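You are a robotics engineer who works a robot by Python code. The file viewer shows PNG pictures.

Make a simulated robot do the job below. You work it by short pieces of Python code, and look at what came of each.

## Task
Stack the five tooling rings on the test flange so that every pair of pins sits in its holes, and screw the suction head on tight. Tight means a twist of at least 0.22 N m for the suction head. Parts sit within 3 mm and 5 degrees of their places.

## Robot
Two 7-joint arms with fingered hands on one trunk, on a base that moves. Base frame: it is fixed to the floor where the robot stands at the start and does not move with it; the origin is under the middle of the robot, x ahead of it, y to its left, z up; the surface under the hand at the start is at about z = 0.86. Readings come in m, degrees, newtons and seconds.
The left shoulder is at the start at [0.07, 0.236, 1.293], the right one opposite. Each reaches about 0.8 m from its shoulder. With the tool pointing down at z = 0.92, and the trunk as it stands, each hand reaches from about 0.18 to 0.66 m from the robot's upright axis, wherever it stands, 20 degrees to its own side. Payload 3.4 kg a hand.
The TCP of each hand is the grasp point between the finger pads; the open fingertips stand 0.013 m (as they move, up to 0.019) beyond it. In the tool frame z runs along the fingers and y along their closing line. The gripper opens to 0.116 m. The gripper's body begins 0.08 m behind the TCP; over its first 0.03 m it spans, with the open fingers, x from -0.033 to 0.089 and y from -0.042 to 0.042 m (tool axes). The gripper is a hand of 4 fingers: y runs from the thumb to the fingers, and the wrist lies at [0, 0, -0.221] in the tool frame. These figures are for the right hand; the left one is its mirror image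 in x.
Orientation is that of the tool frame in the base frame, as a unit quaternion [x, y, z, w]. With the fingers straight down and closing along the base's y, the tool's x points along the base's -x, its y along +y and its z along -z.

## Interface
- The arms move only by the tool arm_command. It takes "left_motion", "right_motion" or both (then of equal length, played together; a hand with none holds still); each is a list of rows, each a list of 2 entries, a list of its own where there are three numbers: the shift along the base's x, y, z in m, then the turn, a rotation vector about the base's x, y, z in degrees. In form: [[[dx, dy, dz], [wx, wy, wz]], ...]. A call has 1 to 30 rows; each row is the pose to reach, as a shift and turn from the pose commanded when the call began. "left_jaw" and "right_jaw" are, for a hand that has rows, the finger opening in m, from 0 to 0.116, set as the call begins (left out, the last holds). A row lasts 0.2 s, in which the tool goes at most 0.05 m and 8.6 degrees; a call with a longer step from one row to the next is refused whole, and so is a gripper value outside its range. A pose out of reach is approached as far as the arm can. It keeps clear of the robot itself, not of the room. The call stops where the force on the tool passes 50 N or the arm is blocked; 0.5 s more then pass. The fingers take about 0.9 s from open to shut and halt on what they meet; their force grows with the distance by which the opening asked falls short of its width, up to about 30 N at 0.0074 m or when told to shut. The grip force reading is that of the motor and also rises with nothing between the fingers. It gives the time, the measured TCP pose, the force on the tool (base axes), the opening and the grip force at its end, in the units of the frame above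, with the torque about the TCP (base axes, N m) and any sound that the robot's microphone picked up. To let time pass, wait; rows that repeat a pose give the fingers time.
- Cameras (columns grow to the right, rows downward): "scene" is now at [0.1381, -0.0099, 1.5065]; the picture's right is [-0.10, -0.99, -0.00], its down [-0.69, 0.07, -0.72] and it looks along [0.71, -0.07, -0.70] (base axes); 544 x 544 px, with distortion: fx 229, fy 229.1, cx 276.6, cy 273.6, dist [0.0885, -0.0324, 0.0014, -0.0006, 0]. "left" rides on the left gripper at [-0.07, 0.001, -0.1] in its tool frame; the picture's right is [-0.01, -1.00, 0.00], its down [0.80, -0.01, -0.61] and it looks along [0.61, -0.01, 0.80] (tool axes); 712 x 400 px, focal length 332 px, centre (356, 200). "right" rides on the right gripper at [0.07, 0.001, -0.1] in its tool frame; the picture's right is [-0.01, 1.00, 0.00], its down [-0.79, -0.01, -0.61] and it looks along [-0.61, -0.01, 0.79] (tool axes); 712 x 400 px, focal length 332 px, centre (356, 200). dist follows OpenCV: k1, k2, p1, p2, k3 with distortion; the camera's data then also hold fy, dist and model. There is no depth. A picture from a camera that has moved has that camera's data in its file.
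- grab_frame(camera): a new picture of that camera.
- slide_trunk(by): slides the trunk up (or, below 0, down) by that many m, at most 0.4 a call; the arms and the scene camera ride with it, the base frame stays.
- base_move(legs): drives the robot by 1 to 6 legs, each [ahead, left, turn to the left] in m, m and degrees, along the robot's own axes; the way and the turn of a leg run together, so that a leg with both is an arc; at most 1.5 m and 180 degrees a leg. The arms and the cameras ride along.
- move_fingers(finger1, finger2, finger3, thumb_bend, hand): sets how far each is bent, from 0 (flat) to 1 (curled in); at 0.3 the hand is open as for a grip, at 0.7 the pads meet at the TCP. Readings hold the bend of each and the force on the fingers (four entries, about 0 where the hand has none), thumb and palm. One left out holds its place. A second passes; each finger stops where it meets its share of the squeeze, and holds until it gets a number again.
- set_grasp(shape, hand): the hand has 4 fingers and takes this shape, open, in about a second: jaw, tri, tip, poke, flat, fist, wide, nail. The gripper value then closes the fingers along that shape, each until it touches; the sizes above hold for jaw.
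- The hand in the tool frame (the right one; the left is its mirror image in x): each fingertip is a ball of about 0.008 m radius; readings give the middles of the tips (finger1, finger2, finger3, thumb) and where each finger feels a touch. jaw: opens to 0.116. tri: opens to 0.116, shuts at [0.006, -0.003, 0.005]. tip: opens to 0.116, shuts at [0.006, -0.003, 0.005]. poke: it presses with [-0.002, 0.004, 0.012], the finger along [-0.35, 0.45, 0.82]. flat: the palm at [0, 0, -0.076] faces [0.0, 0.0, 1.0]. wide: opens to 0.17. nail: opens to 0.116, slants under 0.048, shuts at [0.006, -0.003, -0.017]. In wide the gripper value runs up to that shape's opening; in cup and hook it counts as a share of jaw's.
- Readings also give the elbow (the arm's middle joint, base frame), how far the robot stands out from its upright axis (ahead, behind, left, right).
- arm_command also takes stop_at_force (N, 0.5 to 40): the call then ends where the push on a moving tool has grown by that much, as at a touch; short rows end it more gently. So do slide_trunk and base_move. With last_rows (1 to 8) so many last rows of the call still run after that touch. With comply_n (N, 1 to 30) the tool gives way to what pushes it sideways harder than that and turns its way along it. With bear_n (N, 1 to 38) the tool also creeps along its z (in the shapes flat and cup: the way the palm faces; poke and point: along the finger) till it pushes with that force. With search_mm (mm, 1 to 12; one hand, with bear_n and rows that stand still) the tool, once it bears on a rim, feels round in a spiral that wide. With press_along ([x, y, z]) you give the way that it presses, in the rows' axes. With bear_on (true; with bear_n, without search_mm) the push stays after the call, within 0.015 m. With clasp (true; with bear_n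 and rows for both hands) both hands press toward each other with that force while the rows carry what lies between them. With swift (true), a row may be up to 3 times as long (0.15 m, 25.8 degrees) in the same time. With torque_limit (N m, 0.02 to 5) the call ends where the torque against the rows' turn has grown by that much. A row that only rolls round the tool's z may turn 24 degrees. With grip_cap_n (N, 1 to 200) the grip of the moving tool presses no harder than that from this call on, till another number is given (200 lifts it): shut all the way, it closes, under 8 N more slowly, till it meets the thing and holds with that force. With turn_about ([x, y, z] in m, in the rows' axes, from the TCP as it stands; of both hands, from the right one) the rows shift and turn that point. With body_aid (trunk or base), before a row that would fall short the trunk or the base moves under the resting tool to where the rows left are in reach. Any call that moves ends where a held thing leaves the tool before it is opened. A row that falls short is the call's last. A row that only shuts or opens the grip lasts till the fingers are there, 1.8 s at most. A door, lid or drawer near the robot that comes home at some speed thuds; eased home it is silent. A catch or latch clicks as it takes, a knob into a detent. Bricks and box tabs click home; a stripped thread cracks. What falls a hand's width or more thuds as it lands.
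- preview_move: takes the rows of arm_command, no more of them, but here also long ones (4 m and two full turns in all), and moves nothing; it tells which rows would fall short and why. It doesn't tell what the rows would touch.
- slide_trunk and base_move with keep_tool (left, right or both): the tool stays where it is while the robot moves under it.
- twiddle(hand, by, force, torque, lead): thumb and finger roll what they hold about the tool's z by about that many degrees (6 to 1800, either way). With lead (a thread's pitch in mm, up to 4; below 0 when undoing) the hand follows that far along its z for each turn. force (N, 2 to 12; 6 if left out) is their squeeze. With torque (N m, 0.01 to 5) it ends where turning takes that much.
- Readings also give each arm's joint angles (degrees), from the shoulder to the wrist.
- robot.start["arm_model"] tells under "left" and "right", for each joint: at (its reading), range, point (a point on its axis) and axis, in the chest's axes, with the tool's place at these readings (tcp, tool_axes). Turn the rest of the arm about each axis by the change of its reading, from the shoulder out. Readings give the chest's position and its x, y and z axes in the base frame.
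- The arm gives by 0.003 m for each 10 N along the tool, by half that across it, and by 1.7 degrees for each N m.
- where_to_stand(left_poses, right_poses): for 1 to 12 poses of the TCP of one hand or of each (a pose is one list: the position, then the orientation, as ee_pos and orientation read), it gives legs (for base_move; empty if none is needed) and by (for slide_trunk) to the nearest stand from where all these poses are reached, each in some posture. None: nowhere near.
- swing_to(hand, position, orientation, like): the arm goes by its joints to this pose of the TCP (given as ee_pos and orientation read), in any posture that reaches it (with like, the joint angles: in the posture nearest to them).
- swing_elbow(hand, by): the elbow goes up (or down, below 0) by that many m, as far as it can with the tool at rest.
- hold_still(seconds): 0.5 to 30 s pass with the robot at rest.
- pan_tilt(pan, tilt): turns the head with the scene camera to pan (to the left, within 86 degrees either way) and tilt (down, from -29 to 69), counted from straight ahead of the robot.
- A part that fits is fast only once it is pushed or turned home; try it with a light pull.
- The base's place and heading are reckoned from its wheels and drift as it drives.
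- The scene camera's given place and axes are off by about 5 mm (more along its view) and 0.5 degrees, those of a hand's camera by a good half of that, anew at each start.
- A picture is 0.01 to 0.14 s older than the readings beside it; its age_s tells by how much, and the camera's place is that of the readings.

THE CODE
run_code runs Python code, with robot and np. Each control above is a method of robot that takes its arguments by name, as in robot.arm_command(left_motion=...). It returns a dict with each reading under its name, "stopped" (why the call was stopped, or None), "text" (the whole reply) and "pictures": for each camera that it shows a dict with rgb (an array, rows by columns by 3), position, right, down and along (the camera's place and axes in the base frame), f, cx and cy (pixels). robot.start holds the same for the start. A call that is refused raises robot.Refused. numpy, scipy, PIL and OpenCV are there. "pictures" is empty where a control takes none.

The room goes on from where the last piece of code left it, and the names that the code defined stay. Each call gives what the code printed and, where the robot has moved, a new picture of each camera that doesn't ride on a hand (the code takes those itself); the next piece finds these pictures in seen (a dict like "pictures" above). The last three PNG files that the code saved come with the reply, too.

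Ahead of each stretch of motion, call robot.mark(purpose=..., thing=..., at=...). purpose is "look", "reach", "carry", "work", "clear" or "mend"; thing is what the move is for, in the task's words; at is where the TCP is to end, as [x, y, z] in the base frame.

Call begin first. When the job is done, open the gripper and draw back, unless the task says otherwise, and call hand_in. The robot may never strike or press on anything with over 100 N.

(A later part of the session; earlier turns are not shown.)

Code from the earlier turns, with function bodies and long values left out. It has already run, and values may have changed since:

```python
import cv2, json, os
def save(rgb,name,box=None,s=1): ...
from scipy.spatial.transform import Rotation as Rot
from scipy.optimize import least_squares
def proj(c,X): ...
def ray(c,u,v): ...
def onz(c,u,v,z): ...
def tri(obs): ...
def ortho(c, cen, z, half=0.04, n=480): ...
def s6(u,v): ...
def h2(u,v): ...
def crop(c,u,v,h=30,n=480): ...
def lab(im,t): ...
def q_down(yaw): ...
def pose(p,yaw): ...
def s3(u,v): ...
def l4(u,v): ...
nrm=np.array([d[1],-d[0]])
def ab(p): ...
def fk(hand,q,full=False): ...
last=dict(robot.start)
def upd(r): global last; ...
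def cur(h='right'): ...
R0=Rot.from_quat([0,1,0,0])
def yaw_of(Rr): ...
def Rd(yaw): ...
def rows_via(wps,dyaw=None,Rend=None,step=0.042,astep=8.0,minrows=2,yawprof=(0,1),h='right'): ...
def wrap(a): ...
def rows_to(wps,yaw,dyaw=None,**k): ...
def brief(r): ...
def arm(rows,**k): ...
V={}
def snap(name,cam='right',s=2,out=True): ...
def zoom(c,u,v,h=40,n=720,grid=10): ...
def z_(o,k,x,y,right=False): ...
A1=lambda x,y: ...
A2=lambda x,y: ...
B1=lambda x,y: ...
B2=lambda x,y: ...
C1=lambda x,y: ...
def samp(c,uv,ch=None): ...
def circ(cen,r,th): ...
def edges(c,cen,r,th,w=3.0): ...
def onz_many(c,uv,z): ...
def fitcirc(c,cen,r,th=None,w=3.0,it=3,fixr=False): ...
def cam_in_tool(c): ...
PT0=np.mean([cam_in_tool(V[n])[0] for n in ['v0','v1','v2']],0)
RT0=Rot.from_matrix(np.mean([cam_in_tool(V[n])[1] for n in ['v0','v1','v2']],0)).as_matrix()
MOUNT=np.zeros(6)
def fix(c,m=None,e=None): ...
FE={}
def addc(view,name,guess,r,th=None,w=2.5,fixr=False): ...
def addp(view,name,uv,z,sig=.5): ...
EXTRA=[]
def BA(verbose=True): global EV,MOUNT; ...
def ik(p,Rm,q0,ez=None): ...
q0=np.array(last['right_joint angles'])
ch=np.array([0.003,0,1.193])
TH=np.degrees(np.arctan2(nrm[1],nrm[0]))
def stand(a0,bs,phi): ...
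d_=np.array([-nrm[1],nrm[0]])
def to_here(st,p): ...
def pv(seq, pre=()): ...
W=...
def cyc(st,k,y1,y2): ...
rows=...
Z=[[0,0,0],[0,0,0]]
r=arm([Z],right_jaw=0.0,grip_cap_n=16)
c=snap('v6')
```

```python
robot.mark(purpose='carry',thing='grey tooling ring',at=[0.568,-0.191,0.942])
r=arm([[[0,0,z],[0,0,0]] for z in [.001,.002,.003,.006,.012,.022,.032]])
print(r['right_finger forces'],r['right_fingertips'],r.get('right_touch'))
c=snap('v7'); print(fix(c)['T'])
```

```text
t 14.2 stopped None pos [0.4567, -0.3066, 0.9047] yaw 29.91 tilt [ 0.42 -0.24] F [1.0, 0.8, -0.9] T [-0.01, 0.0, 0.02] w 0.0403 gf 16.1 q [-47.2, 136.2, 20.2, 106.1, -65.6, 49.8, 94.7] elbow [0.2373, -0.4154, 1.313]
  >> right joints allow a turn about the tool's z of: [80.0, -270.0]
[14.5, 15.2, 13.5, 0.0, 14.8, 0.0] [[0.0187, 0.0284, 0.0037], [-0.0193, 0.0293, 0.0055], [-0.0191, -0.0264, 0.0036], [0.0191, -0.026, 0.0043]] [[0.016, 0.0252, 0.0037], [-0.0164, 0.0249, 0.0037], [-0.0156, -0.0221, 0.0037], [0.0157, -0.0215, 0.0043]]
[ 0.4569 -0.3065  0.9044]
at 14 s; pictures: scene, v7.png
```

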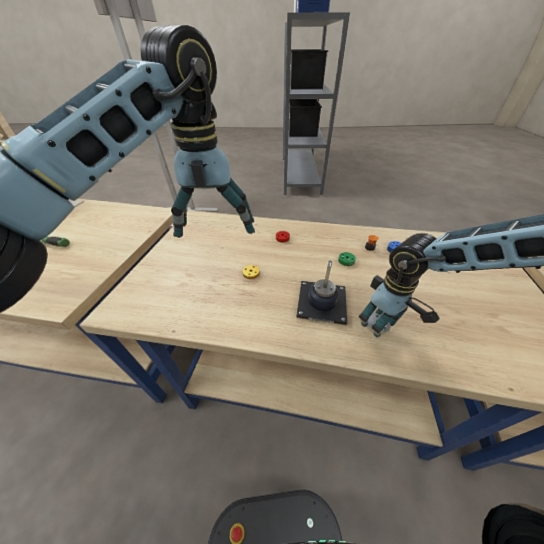

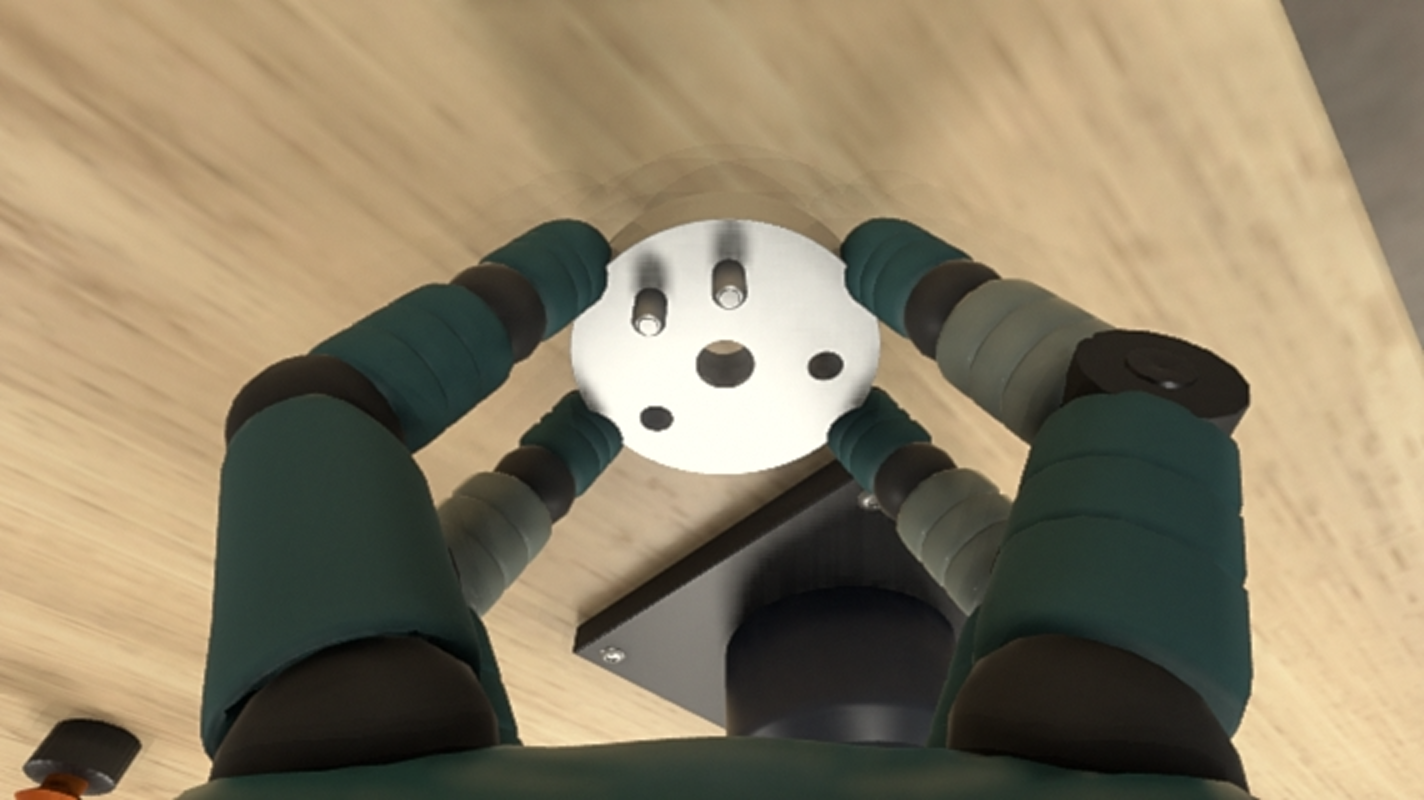

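```python
def fixavg(c,m=None,e=None):
    m=MOUNT if m is None else m
    Rc=Rot.from_matrix(np.stack([c['right'],c['down'],c['along']],1)).as_matrix(); Rt=Rc@RT0.T; tcp=c['position']-Rt@PT0
    tcp=(tcp+c['tcp'])/2
    if e is not None: Rt=Rot.from_rotvec(e[3:]).as_matrix()@Rt; tcp=tcp+e[:3]
    Rn=Rt@Rot.from_rotvec(m[3:]).as_matrix()@RT0
    return dict(c,position=tcp+Rt@(PT0+m[:3]),right=Rn[:,0],down=Rn[:,1],along=Rn[:,2],Rt=Rt,T=tcp)
for n in V:
    if n.startswith('v'): print(n,cam_in_tool(V[n])[0],Rot.from_matrix(cam_in_tool(V[n])[1]@RT0.T).as_rotvec(degrees=True))
ns=[n for n in V if n.startswith('v')]
PT0=np.mean([cam_in_tool(V[n])[0] for n in ns],0); RT0=Rot.from_matrix(np.mean([cam_in_tool(V[n])[1] for n in ns],0)).as_matrix(); print(PT0)
fix=fixavg
for k in ['gc','gh1','gh2','grim']: addc('v5',k,FE[k][:3],FE[k][3],w=4)
EXTRA[:]=[lambda m,f:(f['grim'][2]-0.8707)/.0007]
BA(False)
RR,RH,RC,RP=0.0289,0.0033,0.0055,0.019
def toolcam(c):
    # camera in a frame with the TCP at the origin, axes as base axes at yaw 0 (x away from the camera, z up)
    M=R0.as_matrix(); Rn=M@Rot.from_rotvec(MOUNT[3:]).as_matrix()@RT0
    return dict(c,position=M@(PT0+MOUNT[:3]),right=Rn[:,0],down=Rn[:,1],along=Rn[:,2])
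def ringfit(c,cen,ang,gap,rimth,name=None,show=True,w0=5,RRk=None):
    """pose of a ring's top face: centre, tilt, angle of the middle between its holes"""
    RRk=RRk or RR
    x=np.r_[cen,0,0,np.radians(ang),RP]
    th=np.linspace(0,2*np.pi,32,endpoint=False)
    def model(x):
        Rm=Rot.from_rotvec([x[3],x[4],0]).as_matrix(); a=x[5]; g=np.radians(gap)/2
        return Rm,[(np.zeros(3),RRk,rimth),(np.zeros(3),RC,th)]+[(x[6]*np.array([np.cos(a+s*g),np.sin(a+s*g),0]),RH,th) for s in(-1,1)]
    def loc(x):
        Rm,_=model(x); return dict(c,position=Rm.T@(c['position']-x[:3]),right=Rm.T@c['right'],down=Rm.T@c['down'],along=Rm.T@c['along'])
    for w in [w0,3,2,2]:
        lc=loc(x); E=[edges(lc,ce,r,t,w)[0] for ce,r,t in model(x)[1]]
        def f(x):
            lc=loc(x); out=[]
            for i,((ce,r,t),e) in enumerate(zip(model(x)[1],E)):
                dd=np.linalg.norm(onz_many(lc,e,0)[:,:2]-ce[:2],axis=1)-r
                if i: dd=dd-np.median(dd)*.9
                out.append(dd*1e3)
            return np.concatenate(out+[x[3:5]*2,[(x[6]-RP)*1e3]])
        s=least_squares(f,x,loss='soft_l1',f_scale=.08,x_scale=[1e-3]*3+[.02]*3+[1e-3]); x=s.x
    print('ring centre',x[:3],'tilt(rx,ry)',np.degrees(x[3:5]).round(2),'angle %.2f'%np.degrees(x[5]),'rp %.4f'%x[6],'res %.3f'%np.median(abs(s.fun)))
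    if show:
        lc=loc(x); p=proj(lc,np.zeros(3)); u0,v0_=int(p[0])-100,int(p[1])-100
        im=crop(c,u0+100,v0_+100,100,800).copy()
        for ce,r,t in model(x)[1]:
            for q in proj(lc,circ(ce,r,t)): cv2.circle(im,(int(round((q[0]-u0)*4)),int(round((q[1]-v0_)*4))),1,(255,0,255),-1)
        save(im,name or 'fit.png')
    return x,loc(x)
RIMTH=np.radians(np.r_[np.arange(-35,36,3),np.arange(75,106,3),np.arange(145,216,3),np.arange(255,286,3)])
tc=toolcam(V['v7']); g=onz(tc,*h2(725,363),-.004)
HG,lc=ringfit(tc,g,22.5,135,RIMTH)
for k in ['gh1','gh2']: dd=FE[k][:2]-FE['gc'][:2]; print(k,np.linalg.norm(dd),np.degrees(np.arctan2(dd[1],dd[0])))
```

```text
v0 [ 0.0708 -0.0014 -0.101 ] [ 0.072   0.0491 -0.0328]
v1 [ 0.0708  0.0005 -0.1003] [ 0.0267 -0.1049 -0.0491]
v2 [ 0.0703  0.0005 -0.1014] [-0.0986  0.0558  0.0819]
v3 [ 0.0714 -0.0008 -0.1016] [-0.0623  0.1773 -0.1306]
v4 [ 0.0712 -0.0008 -0.1016] [-0.0682  0.1842 -0.1185]
v5 [ 0.0707 -0.0006 -0.1003] [-0.071  -0.0158 -0.1484]
v6 [ 0.0693 -0.0009 -0.1015] [-0.1538 -0.0243 -0.1155]
v7 [ 0.0704 -0.0005 -0.1007] [-0.0165  0.026  -0.2298]
[ 0.0706 -0.0005 -0.1011]
v5 gc [ 0.4577 -0.3052  0.8712] 0.00548 0.027
v5 gh1 [ 0.4483 -0.2889  0.8712] 0.00333 0.025
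v5 gh2 [ 0.476  -0.3101  0.871 ] 0.00329 0.036
v5 grim [ 0.4577 -0.3052  0.8711] 0.02875 0.035
mount mm [-1.7308  0.3112  0.1028] [1.7246 1.7389 0.798 ] deg [-0.1618 -0.3342  0.0077] [0.0921 0.0882 0.3225]
v0 [ 0.0138 -0.0281  0.0414] [-0.0149 -0.0093 -0.0038]
v1 [ 0.005   0.2363 -0.0074] [ 0.0607 -0.0042  0.0027]
v2 [-0.0396 -0.0958 -0.2154] [-0.0217  0.0094  0.0039]
v3 [0.0349 0.1765 0.001 ] [ 0.0006 -0.0103  0.0069]
v4 [ 0.0588  0.1174 -0.0673] [-0.0042 -0.0044  0.0036]
v5 [-0.0736 -0.4951  0.2556] [-0.0098  0.0171 -0.0142]
gc [ 0.4594 -0.3054  0.8706  0.0055] [1.71 1.55 0.79 0.04]
gh1 [ 0.4499 -0.2889  0.8707  0.0033] [1.66 1.55 0.78 0.03]
gh2 [ 0.4778 -0.3104  0.8706  0.0033] [1.72 1.55 0.77 0.03]
grim [ 0.4594 -0.3054  0.8707  0.029 ] [1.7  1.54 0.68 0.09]
pin1b [ 0.5582 -0.2053  0.9294] [2.78 2.23 3.72]
pin2b [ 0.5667 -0.1723  0.9304] [2.72 2.35 3.43]
ptop [ 0.5698 -0.191   1.0241] [2.34 2.05 2.06]
ring centre [ 0.0025  0.0018 -0.0027] tilt(rx,ry) [-0.12  0.59] angle 20.91 rp 0.0190 res 0.033
gh1 0.01907142566101182 119.98117176575248
gh2 0.019031992786190968 -15.050669831499507
at 14 s; pictures: fit.png
```

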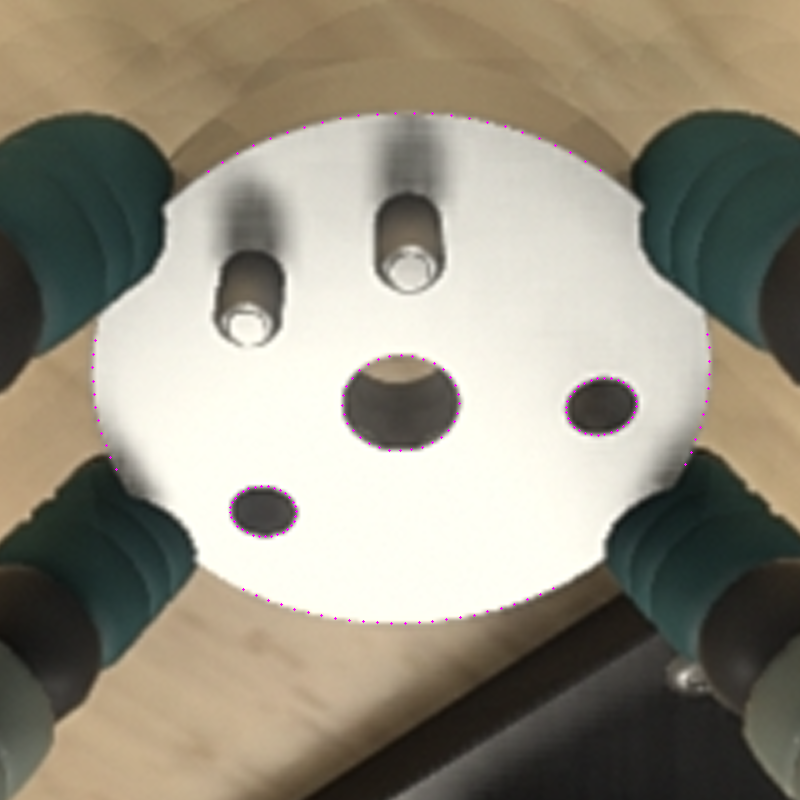

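```python
RR=0.029
tc=toolcam(V['v7']); XC=np.stack([tc['right'],tc['down'],tc['along']])@(HG[:3]-tc['position'])
EXTRA.append(lambda m,f:((PT0+m[:3]+Rot.from_rotvec(m[3:]).as_matrix()@RT0@XC)[:2]-[-0.0001,0.0013])/.0004)
BA(False)
stA=stand(.165,-.22,50); print(stA)
post=FE['ptop'][:2]
yawW=144.3; hov=post-0.016*np.array([np.cos(np.radians(yawW)),np.sin(np.radians(yawW))])*(-1)
ph=to_here(stA,(*hov,1.105)); yh=yawW-stA[2]-0.2
print(hov,ph,yh)
p0=cur()[0]
rows=rows_to([[p0[0]-.015,p0[1],0.99],ph],yh)
print(len(rows),robot.preview_move(right_motion=rows)['text'])
here=np.array(last['robot x, y, heading']); th=np.radians(stA[2]-here[2]); D=Rot.from_euler('z',-here[2],degrees=True).apply(np.r_[stA[:2]-here[:2],0])[:2]
Vm=np.array([[np.sin(th),-(1-np.cos(th))],[1-np.cos(th),np.sin(th)]])/th; leg=np.linalg.solve(Vm,D); print(D,leg,np.degrees(th))
r=arm(rows); c=snap('v8')
```

```text
mount mm [0.6433 0.1517 0.073 ] [0.427  0.533  0.7951] deg [-0.1114 -0.3735  0.1594] [0.0846 0.0732 0.3009]
v0 [ 0.0753 -0.1159  0.0712] [-0.0603 -0.0437 -0.0145]
v1 [-0.0862  0.2971 -0.0015] [0.076  0.0195 0.0053]
v2 [-0.0524 -0.0791 -0.217 ] [-0.0194  0.0124  0.0038]
v3 [ 0.0437  0.1888 -0.0088] [ 0.0023 -0.0054  0.0066]
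v4 [ 0.0676  0.1297 -0.0778] [-0.0023  0.0006  0.0034]
v5 [-0.0478 -0.4922  0.2393] [-0.0078  0.0252 -0.0133]
gc [ 0.4577 -0.3069  0.8706  0.0055] [0.5  0.45 0.79 0.04]
gh1 [ 0.4482 -0.2904  0.8706  0.0033] [0.47 0.47 0.78 0.03]
gh2 [ 0.4761 -0.3119  0.8706  0.0033] [0.53 0.45 0.77 0.03]
grim [ 0.4577 -0.3069  0.8707  0.029 ] [0.46 0.43 0.68 0.09]
pin1b [ 0.5569 -0.2068  0.9291] [2.43 1.74 3.7 ]
pin2b [ 0.5655 -0.1739  0.9302] [2.4  1.92 3.41]
ptop [ 0.5687 -0.1924  1.0238] [1.99 1.6  2.06]
[ 0.124  -0.1621 33.4482]
[ 0.5557 -0.183 ] [ 0.3507 -0.2568  1.105 ] 110.65177847133761
13 every row is in reach
right fingertips at the last pose, as now bent (base frame): [[0.331, -0.284, 1.1], [0.317, -0.249, 1.099], [0.37, -0.229, 1.1], [0.382, -0.265, 1.1]]
[ 0.1216 -0.1614] [ 0.0707 -0.1925] 33.648221528662404
t 17.4 stopped None pos [0.3498, -0.2559, 1.1039] yaw 110.78 tilt [-0.09  0.07] F [-0.9, 0.2, -1.2] T [0.02, 0.03, -0.05] w 0.0401 gf 15.6 q [-13.3, 119.8, 33.6, 127.3, -56.4, 85.7, 27.5] elbow [0.1298, -0.4663, 1.3348]
  >> right joints allow a turn about the tool's z of: [160.0, -200.0]
at 17 s; pictures: scene, v8.png
```

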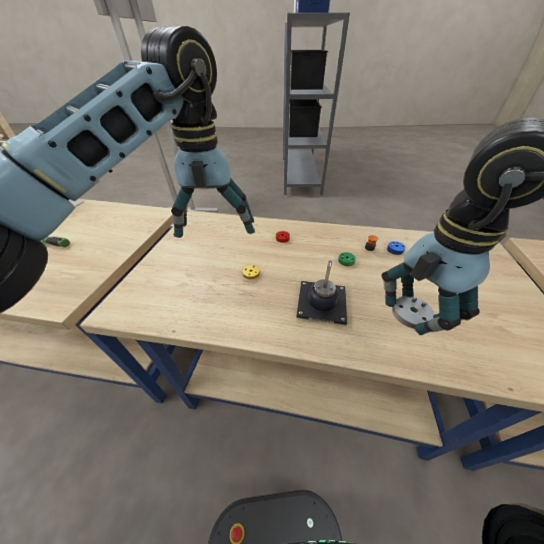

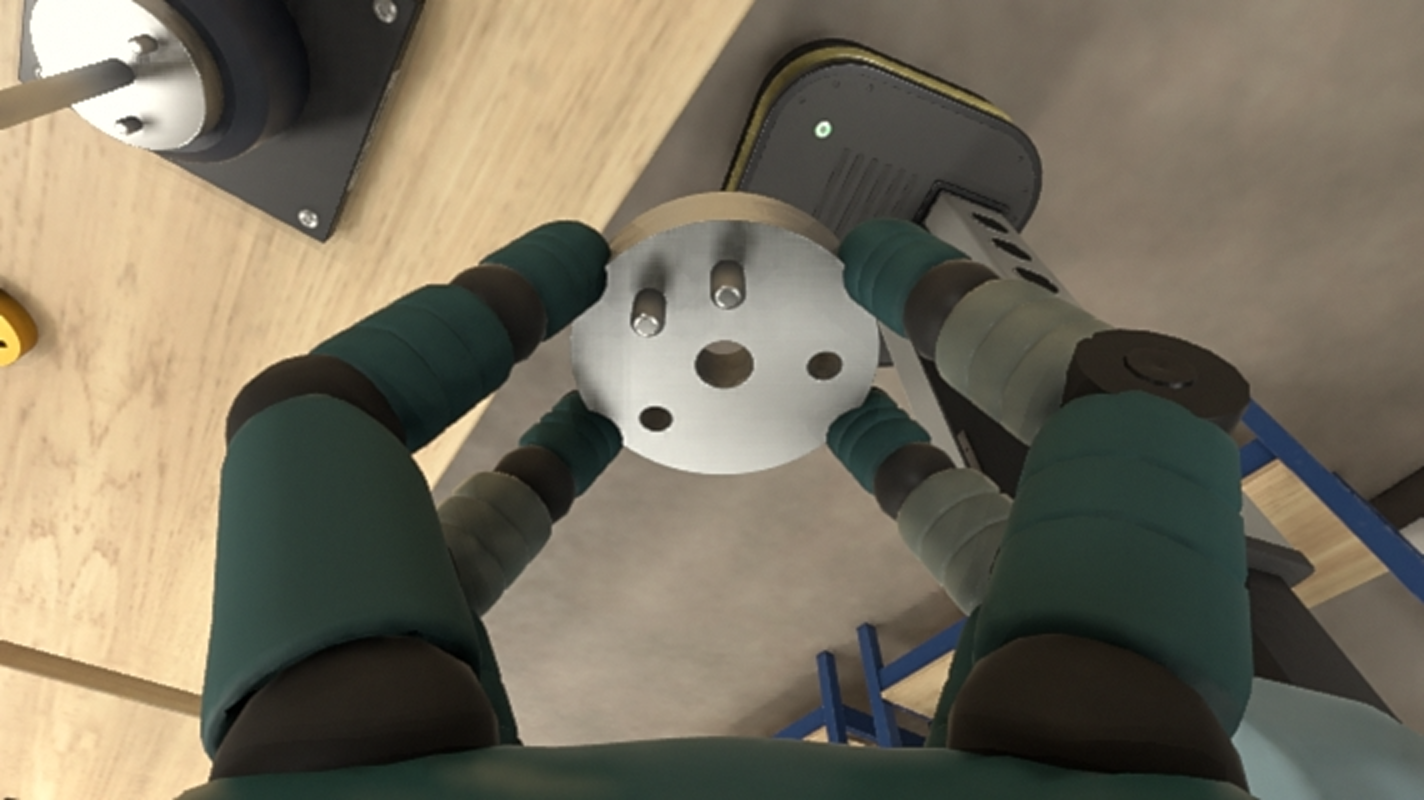

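```python
c=fix(V['v8'])
for p in [(725,185),(745,120),(775,70),(810,44),(840,39),(870,46),(940,77),(1000,108)]: print([onz(c,*h2(*p),z)[:2] for z in (.03,.1)])
save(np.hstack([zoom(c,60,42,45),zoom(c,170,60,60)]),'a.png')
for z,nm in [(.9295,'v0'),(.9295,'v1')]:
    addc(nm,'frim',[.568,-.192,z],.029,th=np.radians(np.r_[60:330:6]),w=3)
addc('v8','frim',[.568,-.192,.9295],.029,th=np.radians(np.r_[70:290:6]),w=5)
sc={'v0':{'s1':(384.5,114.0),'s2':(453.5,131.9),'s3':(364.0,174.6)},'v1':{'s1':(400.2,123.5),'s2':(464.0,188.8),'s3':(324.5,188.4)},'v2':{'s1':(432.5,238.0),'s3':(306.6,316.8)}}
for v in sc:
    for k,p in sc[v].items(): addp(v,k,p,.872,.5)
```

```text
[array([0.2038, 0.0656]), array([0.214 , 0.0424])]
[array([ 0.2115, -0.0497]), array([ 0.2212, -0.066 ])]
[array([ 0.1946, -0.1379]), array([ 0.2054, -0.1489])]
[array([ 0.1576, -0.1915]), array([ 0.1705, -0.1993])]
[array([ 0.1161, -0.2142]), array([ 0.1316, -0.2206])]
[array([ 0.0669, -0.2216]), array([ 0.0853, -0.2277])]
[array([-0.0619, -0.2207]), array([-0.0359, -0.2268])]
[array([-0.1821, -0.214 ]), array([-0.1489, -0.2205])]
zoom origin 15 -3 scale 8.0
zoom origin 110 0 scale 6.0
v0 frim [ 0.567  -0.1921  0.9295] 0.02937 0.173
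v1 frim [ 0.5679 -0.1933  0.9295] 0.02933 0.253
v8 frim [ 0.5651 -0.1937  0.9295] 0.02852 0.188
at 17 s; pictures: a.png
```

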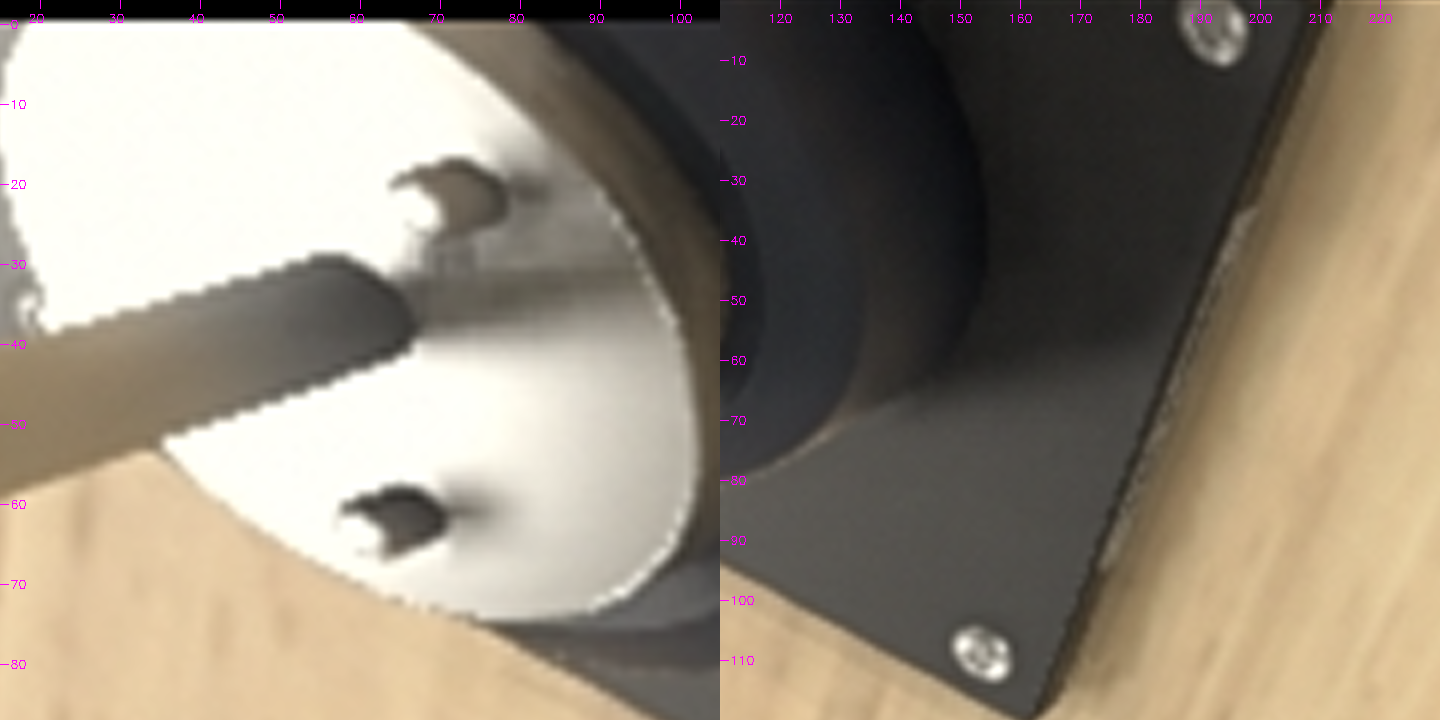

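```python
addp('v8','s1',(110+(1213-720)/6,28/6),.872,.6); addp('v8','s2',(110+(982-720)/6,654/6),.872,.5)
addp('v8','pin1b',(15+468/8,-3+192/8),.93,.7); addp('v8','pin2b',(15+410/8,-3+514/8),.93,.7)
BA()
r=upd(robot.base_move(legs=[[float(leg[0]),float(leg[1]),float(np.degrees(th))]])); brief(r); print(r['robot x, y, heading'])
robot.mark(purpose='look',thing='test flange and tooling rings',at=[float(v) for v in r['right_ee_pos']])
r=upd(robot.pan_tilt(pan=-45,tilt=50)); brief(r)
c=snap('a1')
```

```text
v0 gc rms px 0.31
v0 gh1 rms px 0.35
v0 gh2 rms px 0.33
v0 grim rms px 0.14
v1 gc rms px 0.24
v1 gh1 rms px 0.27
v1 gh2 rms px 0.22
v1 grim rms px 0.13
v2 gc rms px 0.10
v2 gh1 rms px 0.08
v2 gh2 rms px 0.09
v2 grim rms px 0.12
v3 gc rms px 0.12
v3 gh1 rms px 0.09
v3 gh2 rms px 0.12
v3 grim rms px 0.13
v4 gc rms px 0.10
v4 gh1 rms px 0.11
v4 gh2 rms px 0.10
v4 grim rms px 0.12
v5 gc rms px 0.15
v5 gh1 rms px 0.11
v5 gh2 rms px 0.14
v5 grim rms px 0.16
v0 frim rms px 0.22
v1 frim rms px 0.46
v8 frim rms px 0.64
v0 ptop [-0.0705  0.2798]
v1 ptop [ 0.1059 -0.1391]
v0 pin1b [-0.0409 -0.3162]
v1 pin1b [-0.1348  0.0897]
v0 pin2b [ 0.0743 -0.2555]
v1 pin2b [0.0019 0.3247]
v0 s1 [0.0283 0.0494]
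v0 s2 [-0.0365  0.053 ]
v0 s3 [-0.0733  0.0287]
v1 s1 [0.0399 0.0317]
v1 s2 [-0.0756 -0.1203]
v1 s3 [-0.1133 -0.0006]
v2 s1 [-0.0561  0.022 ]
v2 s3 [0.1045 0.0021]
v8 s1 [0.1338 0.0058]
v8 s2 [-0.0358  0.1313]
v8 pin1b [-0.0516  0.0783]
v8 pin2b [ 0.0805 -0.1412]
mount mm [0.7234 0.1563 0.2462] [0.3643 0.3864 0.7919] deg [ 0.0121 -0.363  -0.0473] [0.065  0.0695 0.2241]
v0 [ 0.1011 -0.0494  0.0621] [-0.0303 -0.0372 -0.0238]
v1 [-0.1331  0.5532 -0.2711] [0.0837 0.054  0.0284]
v2 [-0.074  -0.1016 -0.2492] [-0.016   0.0164  0.0095]
v3 [ 0.0465  0.1169 -0.0051] [ 0.0099 -0.0021  0.0063]
v4 [ 0.071   0.0574 -0.0748] [0.0052 0.0039 0.0031]
v5 [-0.0347 -0.5902  0.2703] [ 0.0057  0.0309 -0.0136]
v8 [ 0.0216 -0.0084  0.2744] [ 0.0627 -0.0824 -0.0077]
frim [ 0.5672 -0.1923  0.9288  0.0292] [0.8  0.79 1.15 0.11]
gc [ 0.4575 -0.3071  0.8706  0.0055] [0.4  0.39 0.79 0.04]
gh1 [ 0.448  -0.2906  0.8706  0.0033] [0.37 0.4  0.78 0.03]
gh2 [ 0.4759 -0.312   0.8706  0.0033] [0.43 0.42 0.77 0.03]
grim [ 0.4575 -0.3071  0.8707  0.029 ] [0.35 0.38 0.68 0.08]
pin1b [ 0.5563 -0.2067  0.9287] [2.37 1.66 3.65]
pin2b [ 0.5647 -0.1736  0.93  ] [2.3  1.87 3.34]
ptop [ 0.568  -0.1919  1.0233] [1.92 1.54 2.04]
s1 [ 0.4946 -0.233   0.8714] [0.67 0.7  1.19]
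s2 [ 0.5265 -0.1195  0.8715] [1.49 1.63 2.75]
s3 [ 0.6078 -0.265   0.8716] [1.23 0.97 1.3 ]
t 20.4 stopped None pos [0.555, -0.1811, 1.1048] yaw 144.25 tilt [-0.11  0.04] F [0.1, 0.2, -1.0] T [0.02, 0.0, 0.01] w 0.0401 gf 16.5 q [-13.4, 119.8, 33.6, 127.3, -56.5, 85.7, 27.4] elbow [0.4842, -0.4763, 1.3357]
[0.1243, -0.1616, 33.7]
t 21.8 stopped None pos [0.555, -0.1811, 1.1048] yaw 144.25 tilt [-0.11  0.04] F [-0.3, 0.8, -1.2] T [-0.01, 0.04, 0.0] w 0.0401 gf 15.9 q [-13.4, 119.8, 33.6, 127.3, -56.5, 85.7, 27.4] elbow [0.4842, -0.4763, 1.3357]
at 22 s; pictures: scene, a1.png
```

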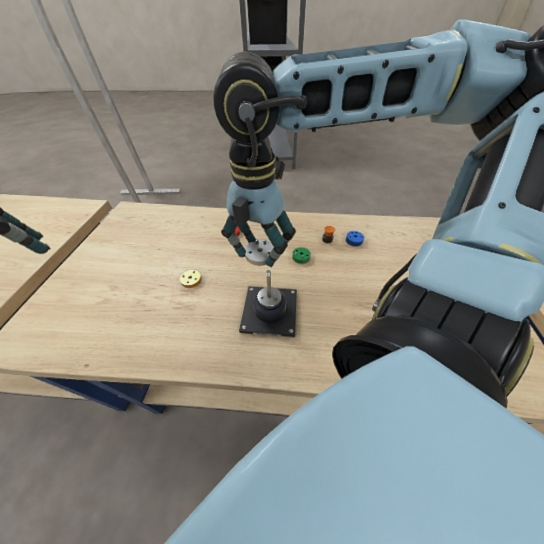

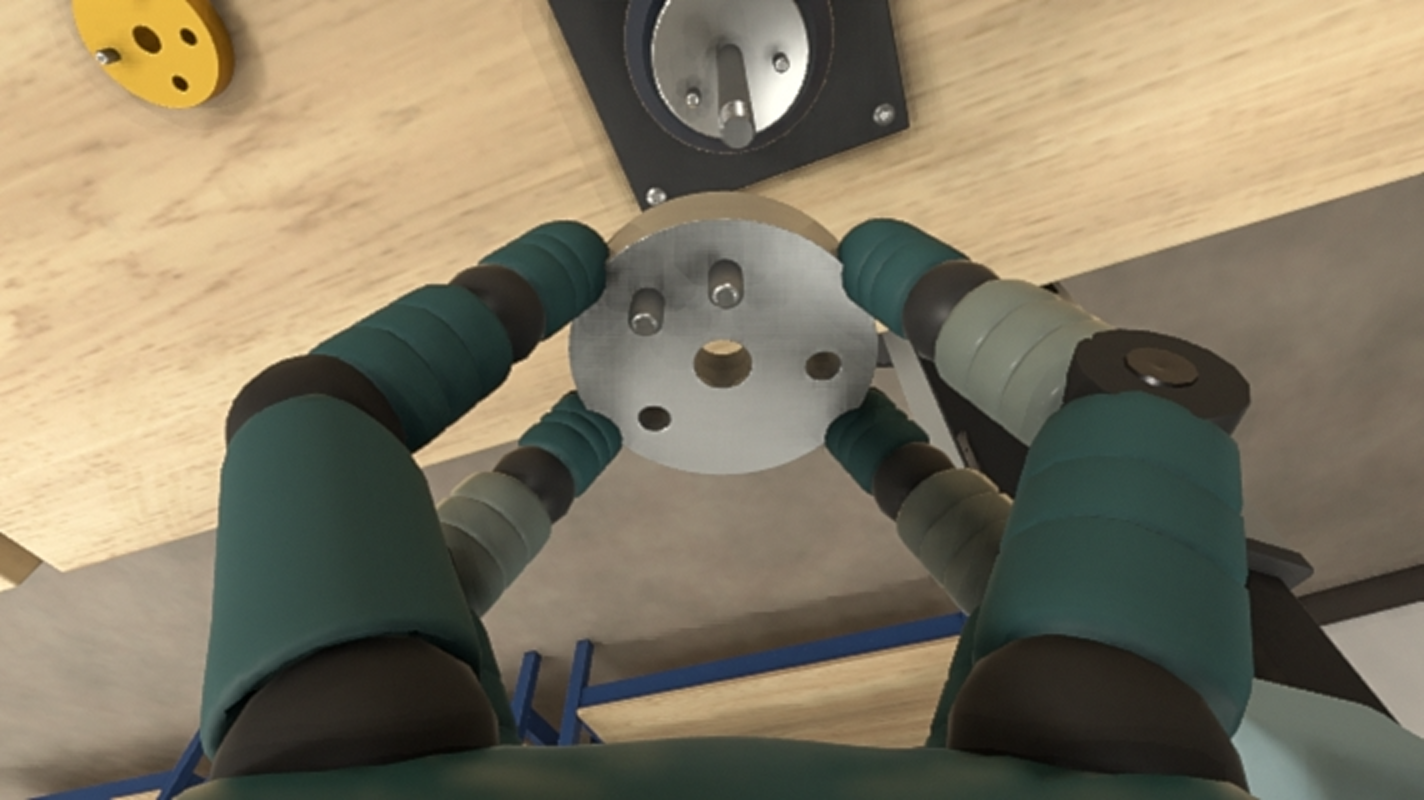

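```python
c=fix(V['a1'])
im=zoom(c,366,40,45,900); save(im,'a.png')
ce,rr,res,e=fitcirc(c,onz(c,*h2(731,52),.929),.029,th=np.radians(np.r_[20:125:4,165:270:4]),w=4); print('flange',ce,rr,res); flA=ce
ce,rr,res,e=fitcirc(c,onz(c,*h2(737,132),1.0235),.0045,th=np.radians(np.r_[50:240:8]),w=3); print('top',ce,rr,res)
for k,p in [('s1',(884,114)),('s2',(656,196))]: print(k,onz(c,*h2(*p),.8715),FE[k])
tc=toolcam(V['a1']); HG,lc=ringfit(tc,HG[:3],21,135,RIMTH)
sA=snap('sA','scene',out=False); save(sA['rgb'],'b.png',(220,210,380,350),7)
```

```text
zoom origin 321 -5 scale 10.0
flange [ 0.5677 -0.1982  0.929 ] 0.02938756978819611 0.06952886558672135
top [ 0.5679 -0.1984  1.0235] 0.00446317418729492 0.05217007085082459
s1 [ 0.4948 -0.2386  0.8715] [ 0.4946 -0.233   0.8714]
s2 [ 0.528  -0.1257  0.8715] [ 0.5265 -0.1195  0.8715]
ring centre [ 0.0002  0.0009 -0.003 ] tilt(rx,ry) [-0.01  0.72] angle 21.18 rp 0.0191 res 0.048
at 22 s; pictures: a.png, fit.png, b.png
```

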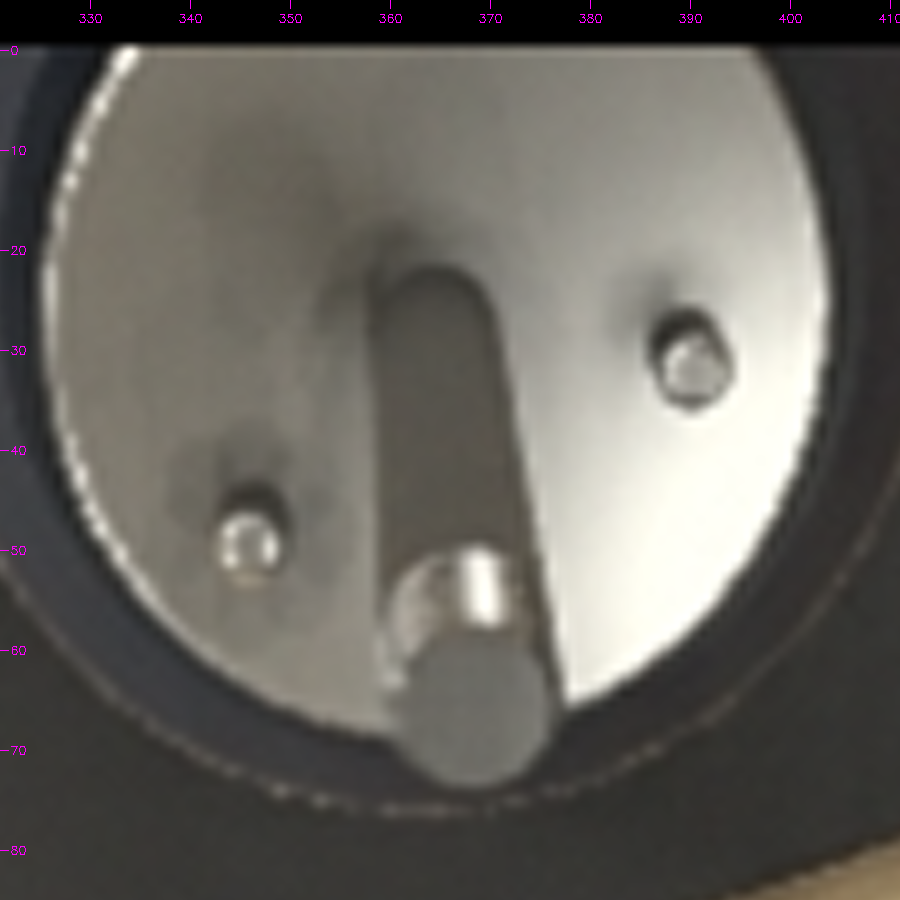

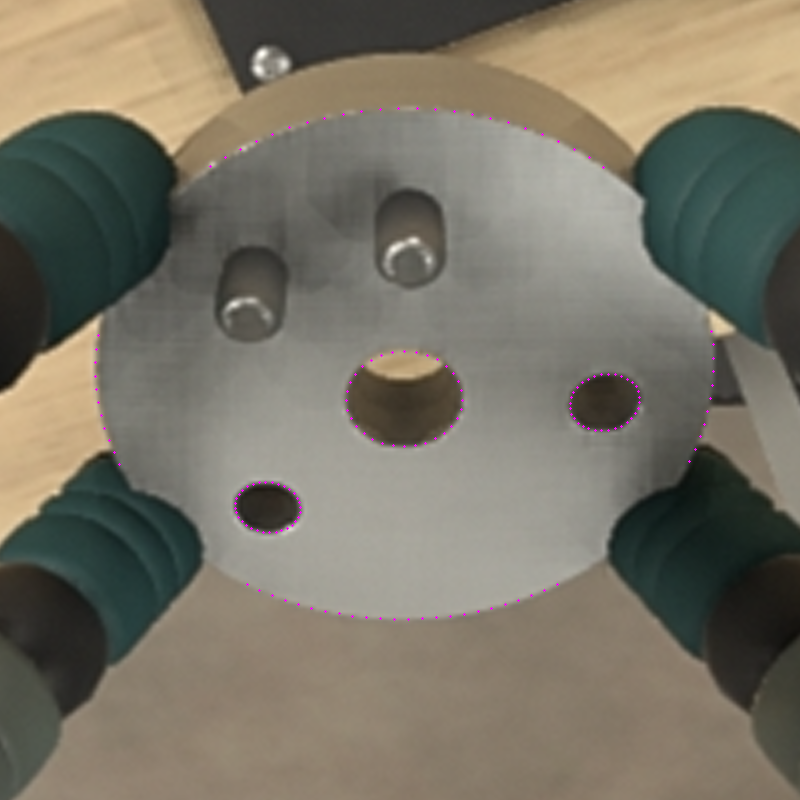

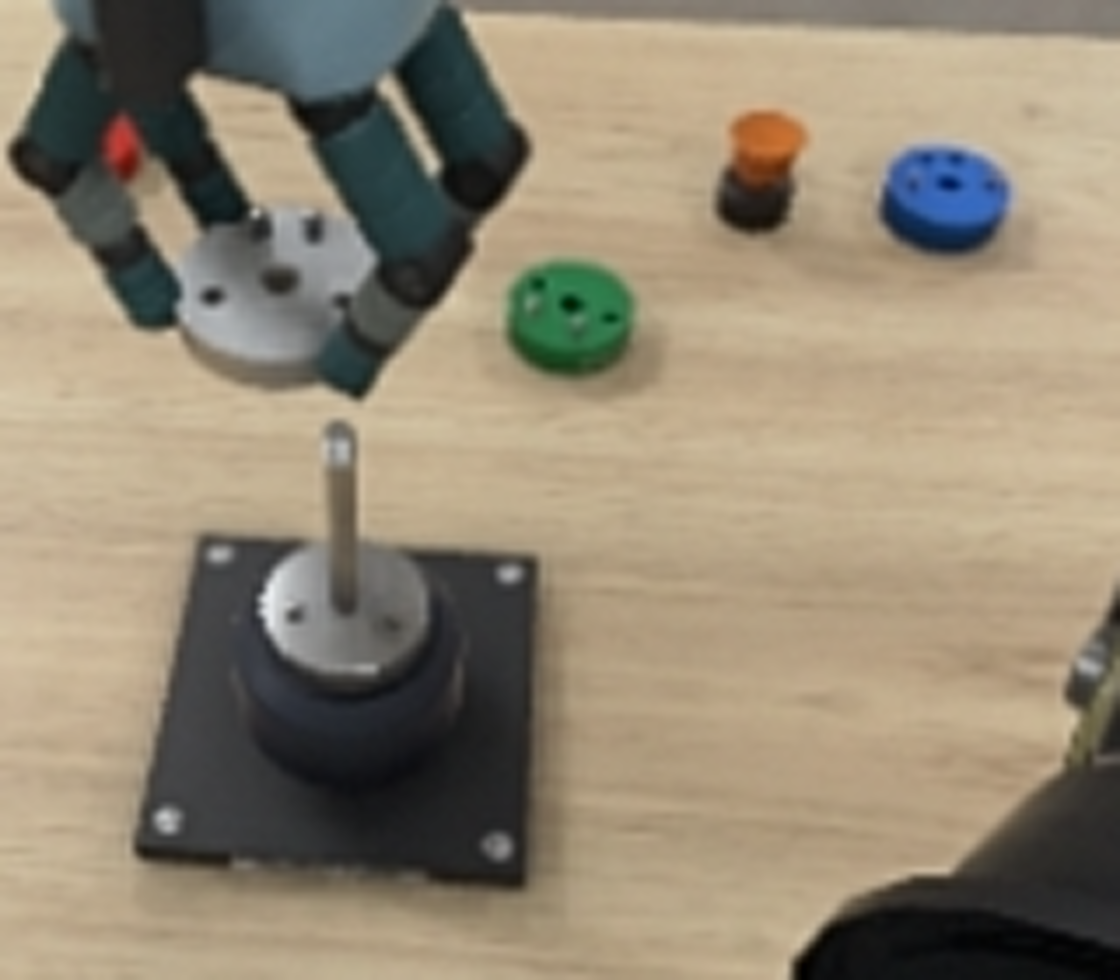

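```python
c=fix(V['a1'])
for zt in [.937,.939]:
    pa=onz(c,345.7,49.7,zt); pb=onz(c,390.3,32.0,zt)
    print(pa,pb,np.linalg.norm(pa-pb),2*.019*np.sin(np.radians(67.5)),[np.degrees(np.arctan2(*(p-flA)[1::-1])) for p in (pa,pb)],'mid',np.degrees(np.arctan2(*(pb-pa)[1::-1]))%360-90)
PIN=np.degrees(np.arctan2(*(pb-pa)[1::-1]))%360-90
def target(H,thick,xy,zbot,pin):
    Rtilt=Rot.from_rotvec([H[3],H[4],0]); Hh=Rot.from_euler('z',pin,degrees=True)*(Rtilt*Rot.from_euler('z',H[5])).inv()
    b=H[:3]+Rtilt.apply([0,0,-thick]); return np.r_[xy,zbot]-Hh.apply(b),Hh*R0
def ring_now(H,thick,c):
    Hh=Rot.from_matrix(c['Rt'])*R0.inv(); Rtilt=Rot.from_rotvec([H[3],H[4],0]); Rr=Hh*Rtilt*Rot.from_euler('z',H[5])
    x=Rr.apply([1,0,0]); return c['T']+Hh.apply(H[:3]+Rtilt.apply([0,0,-thick])),np.degrees(np.arctan2(x[1],x[0]))%360,np.degrees(Rr.apply([0,0,1])[:2])
def sync(c):
    last['right_ee_pos']=c['T'].tolist(); last['right_orientation']=Rot.from_matrix(c['Rt']).as_quat().tolist()
POST=np.array([0.5678,-0.1983])
pT,RT=target(HG,.010,POST,1.0305,PIN); print(pT,yaw_of(RT)); sync(c)
robot.mark(purpose='carry',thing='grey tooling ring',at=[float(pT[0]),float(pT[1]),0.943])
p0=cur()[0]
rows=rows_via([pT+[0,0,.018],pT],wrap(yaw_of(RT)-yaw_of(cur()[1])),RT,step=.025)
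r=arm(rows); c=fix(snap('a2')); print(ring_now(HG,.01,c))
```

```text
[ 0.5655 -0.1792  0.937 ] [ 0.5559 -0.2131  0.937 ] 0.03516122433375231 0.0351074222354289 [np.float64(96.60475800126018), np.float64(-128.59793788507017)] mid 164.08529237733507
[ 0.5659 -0.1796  0.939 ] [ 0.5563 -0.2131  0.939 ] 0.0348990483763942 0.0351074222354289 [np.float64(95.64160536763082), np.float64(-127.43606177529283)] mid 164.08529237733495
[ 0.5686 -0.1977  1.0435] 142.90985072265696
t 23.3 stopped None pos [0.5696, -0.1967, 1.0443] yaw 142.91 tilt [-0.51  0.65] F [-1.0, -0.4, -0.3] T [0.03, -0.01, 0.0] w 0.0402 gf 15.5 q [-15.4, 113.6, 24.9, 131.1, -67.2, 80.5, 28.1] elbow [0.4924, -0.4936, 1.3016]
  >> right joints allow a turn about the tool's z of: [160.0, -200.0]
(array([ 0.5678, -0.1978,  1.0322]), np.float64(163.98420377914144), array([-0.1067, -0.1526]))
at 23 s; pictures: scene, a2.png
```

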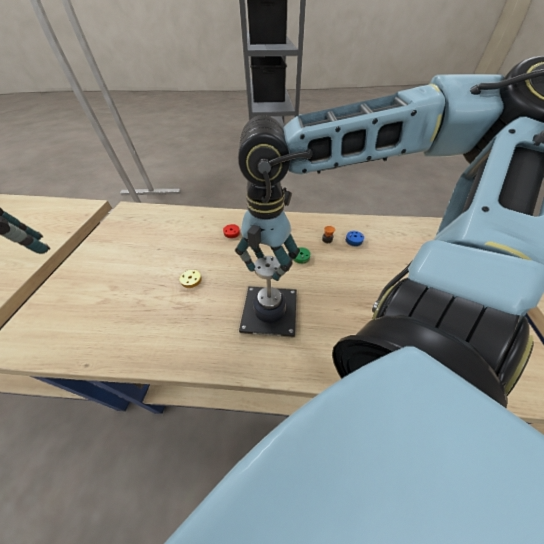

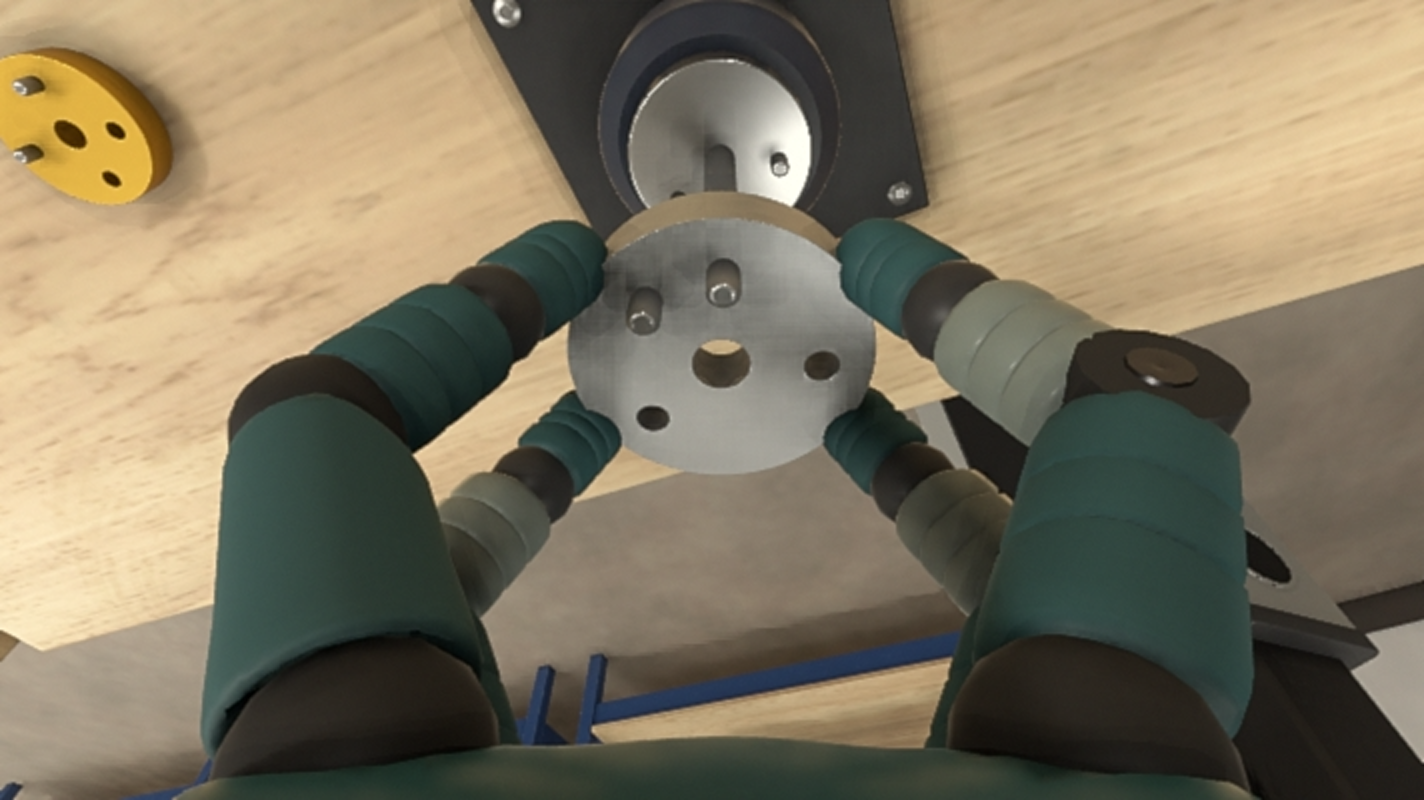

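```python
tc=toolcam(V['a2']); HG,lc=ringfit(tc,HG[:3],21,135,RIMTH,show=False)
def arc(c,a,b,st=4): return np.radians(yaw_of(Rot.from_matrix(fix(V[c])['Rt']))+np.r_[a:b:st])
addc('a1','frimA',[.5677,-.1982,.93],.0292,th=np.r_[arc('a1',20,125),arc('a1',-125,-20)],w=3)
addc('a2','frimA',[.5677,-.1982,.93],.0292,th=arc('a2',65,295),w=3)
addc('a1','topA',[.5679,-.1984,1.0235],.0045,th=arc('a1',-95,95,8),w=2.5)
ya=onz(fix(V['a2']),*h2(69,134),.875)
for v in ['a1','a2']:
    addc(v,'ycA',ya,RC,w=4)
    for k,p in [('yh1A',(115,130)),('yh2A',(111,179))]: addc(v,k,onz(fix(V['a2']),*h2(*p),.875),RH,w=3)
EXTRA.append(lambda m,f:[(f['frimA'][2]-f['frim'][2])/.0003,(f['topA'][2]-f['ptop'][2])/.0003,*((f['topA'][:2]-f['frimA'][:2])/.0002),*((f['ptop'][:2]-f['frim'][:2])/.0002),(f['topA'][3]-.0045)/.0001])
BA(False)
print(ring_now(HG,.01,fix(V['a2'],e=EV['a2'])))
save(zoom(V['a2'],360,75,55,880),'a.png')
```

```text
ring centre [ 0.0002  0.0006 -0.003 ] tilt(rx,ry) [0.27 0.37] angle 21.26 rp 0.0191 res 0.046
a1 frimA [ 0.5679 -0.1983  0.93  ] 0.0293 0.075
a2 frimA [ 0.5689 -0.1983  0.93  ] 0.02921 0.066
a1 topA [ 0.5679 -0.1984  1.0235] 0.00447 0.059
a1 ycA [0.7168 0.0103 0.875 ] 0.00546 0.075
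a1 yh1A [ 0.7066 -0.0055  0.875 ] 0.00323 0.073
a1 yh2A [0.699  0.0161 0.875 ] 0.00319 0.055
a2 ycA [0.7183 0.0099 0.875 ] 0.00542 0.052
a2 yh1A [ 0.708  -0.0059  0.875 ] 0.00323 0.054
a2 yh2A [0.7004 0.0158 0.875 ] 0.00321 0.065
mount mm [0.6453 0.1459 0.2044] [0.3591 0.3827 0.791 ] deg [ 0.0188 -0.3383 -0.0978] [0.0603 0.0666 0.2217]
a1 [0.2134 0.0939 0.0034] [ 0.0035 -0.0836 -0.0494]
a2 [-0.2136 -0.0941  0.0304] [-0.0173  0.0517  0.0557]
v0 [ 0.1161 -0.058   0.0736] [-0.0346 -0.0499 -0.0199]
v1 [-0.1079  0.6045 -0.2924] [0.0852 0.044  0.024 ]
v2 [-0.0722 -0.0968 -0.2535] [-0.0151  0.0159  0.0088]
v3 [ 0.0401  0.1131 -0.0097] [ 0.0113 -0.0033  0.0063]
v4 [ 0.0646  0.0535 -0.0793] [0.0065 0.0027 0.0031]
v5 [-0.0462 -0.5977  0.2644] [ 0.0079  0.0287 -0.0136]
v8 [ 0.0059 -0.0135  0.2592] [ 0.0612 -0.0729 -0.0086]
frim [ 0.5672 -0.192   0.9286  0.0292] [0.77 0.78 1.11 0.1 ]
frimA [ 0.5681 -0.1981  0.9286  0.0294] [0.45 0.41 1.14 0.11]
gc [ 0.4575 -0.307   0.8706  0.0055] [0.4  0.39 0.79 0.04]
gh1 [ 0.448  -0.2906  0.8706  0.0033] [0.37 0.4  0.78 0.03]
gh2 [ 0.4759 -0.312   0.8706  0.0033] [0.43 0.42 0.77 0.03]
grim [ 0.4575 -0.3071  0.8707  0.029 ] [0.35 0.38 0.68 0.08]
pin1b [ 0.5563 -0.2065  0.9286] [2.37 1.66 3.65]
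pin2b [ 0.5647 -0.1734  0.9299] [2.29 1.87 3.34]
ptop [ 0.5672 -0.1921  1.0236] [0.79 0.8  1.11]
s1 [ 0.4945 -0.2329  0.8713] [0.67 0.7  1.19]
s2 [ 0.5264 -0.1193  0.8713] [1.49 1.63 2.75]
s3 [ 0.6077 -0.2648  0.8715] [1.23 0.96 1.3 ]
topA [ 0.5682 -0.1982  1.0236  0.0045] [0.47 0.42 1.13 0.09]
ycA [0.7185 0.0126 0.8721 0.0055] [1.44 2.43 3.11 0.1 ]
yh1A [ 0.7081 -0.0035  0.8722  0.0033] [1.3  2.22 3.02 0.09]
yh2A [0.7004 0.0185 0.8721 0.0032] [1.32 2.42 3.04 0.09]
(array([ 0.5677, -0.1976,  1.0322]), np.float64(164.13146778572366), array([ 0.3894, -0.1195]))
zoom origin 305 20 scale 8.0
at 23 s; pictures: a.png
```

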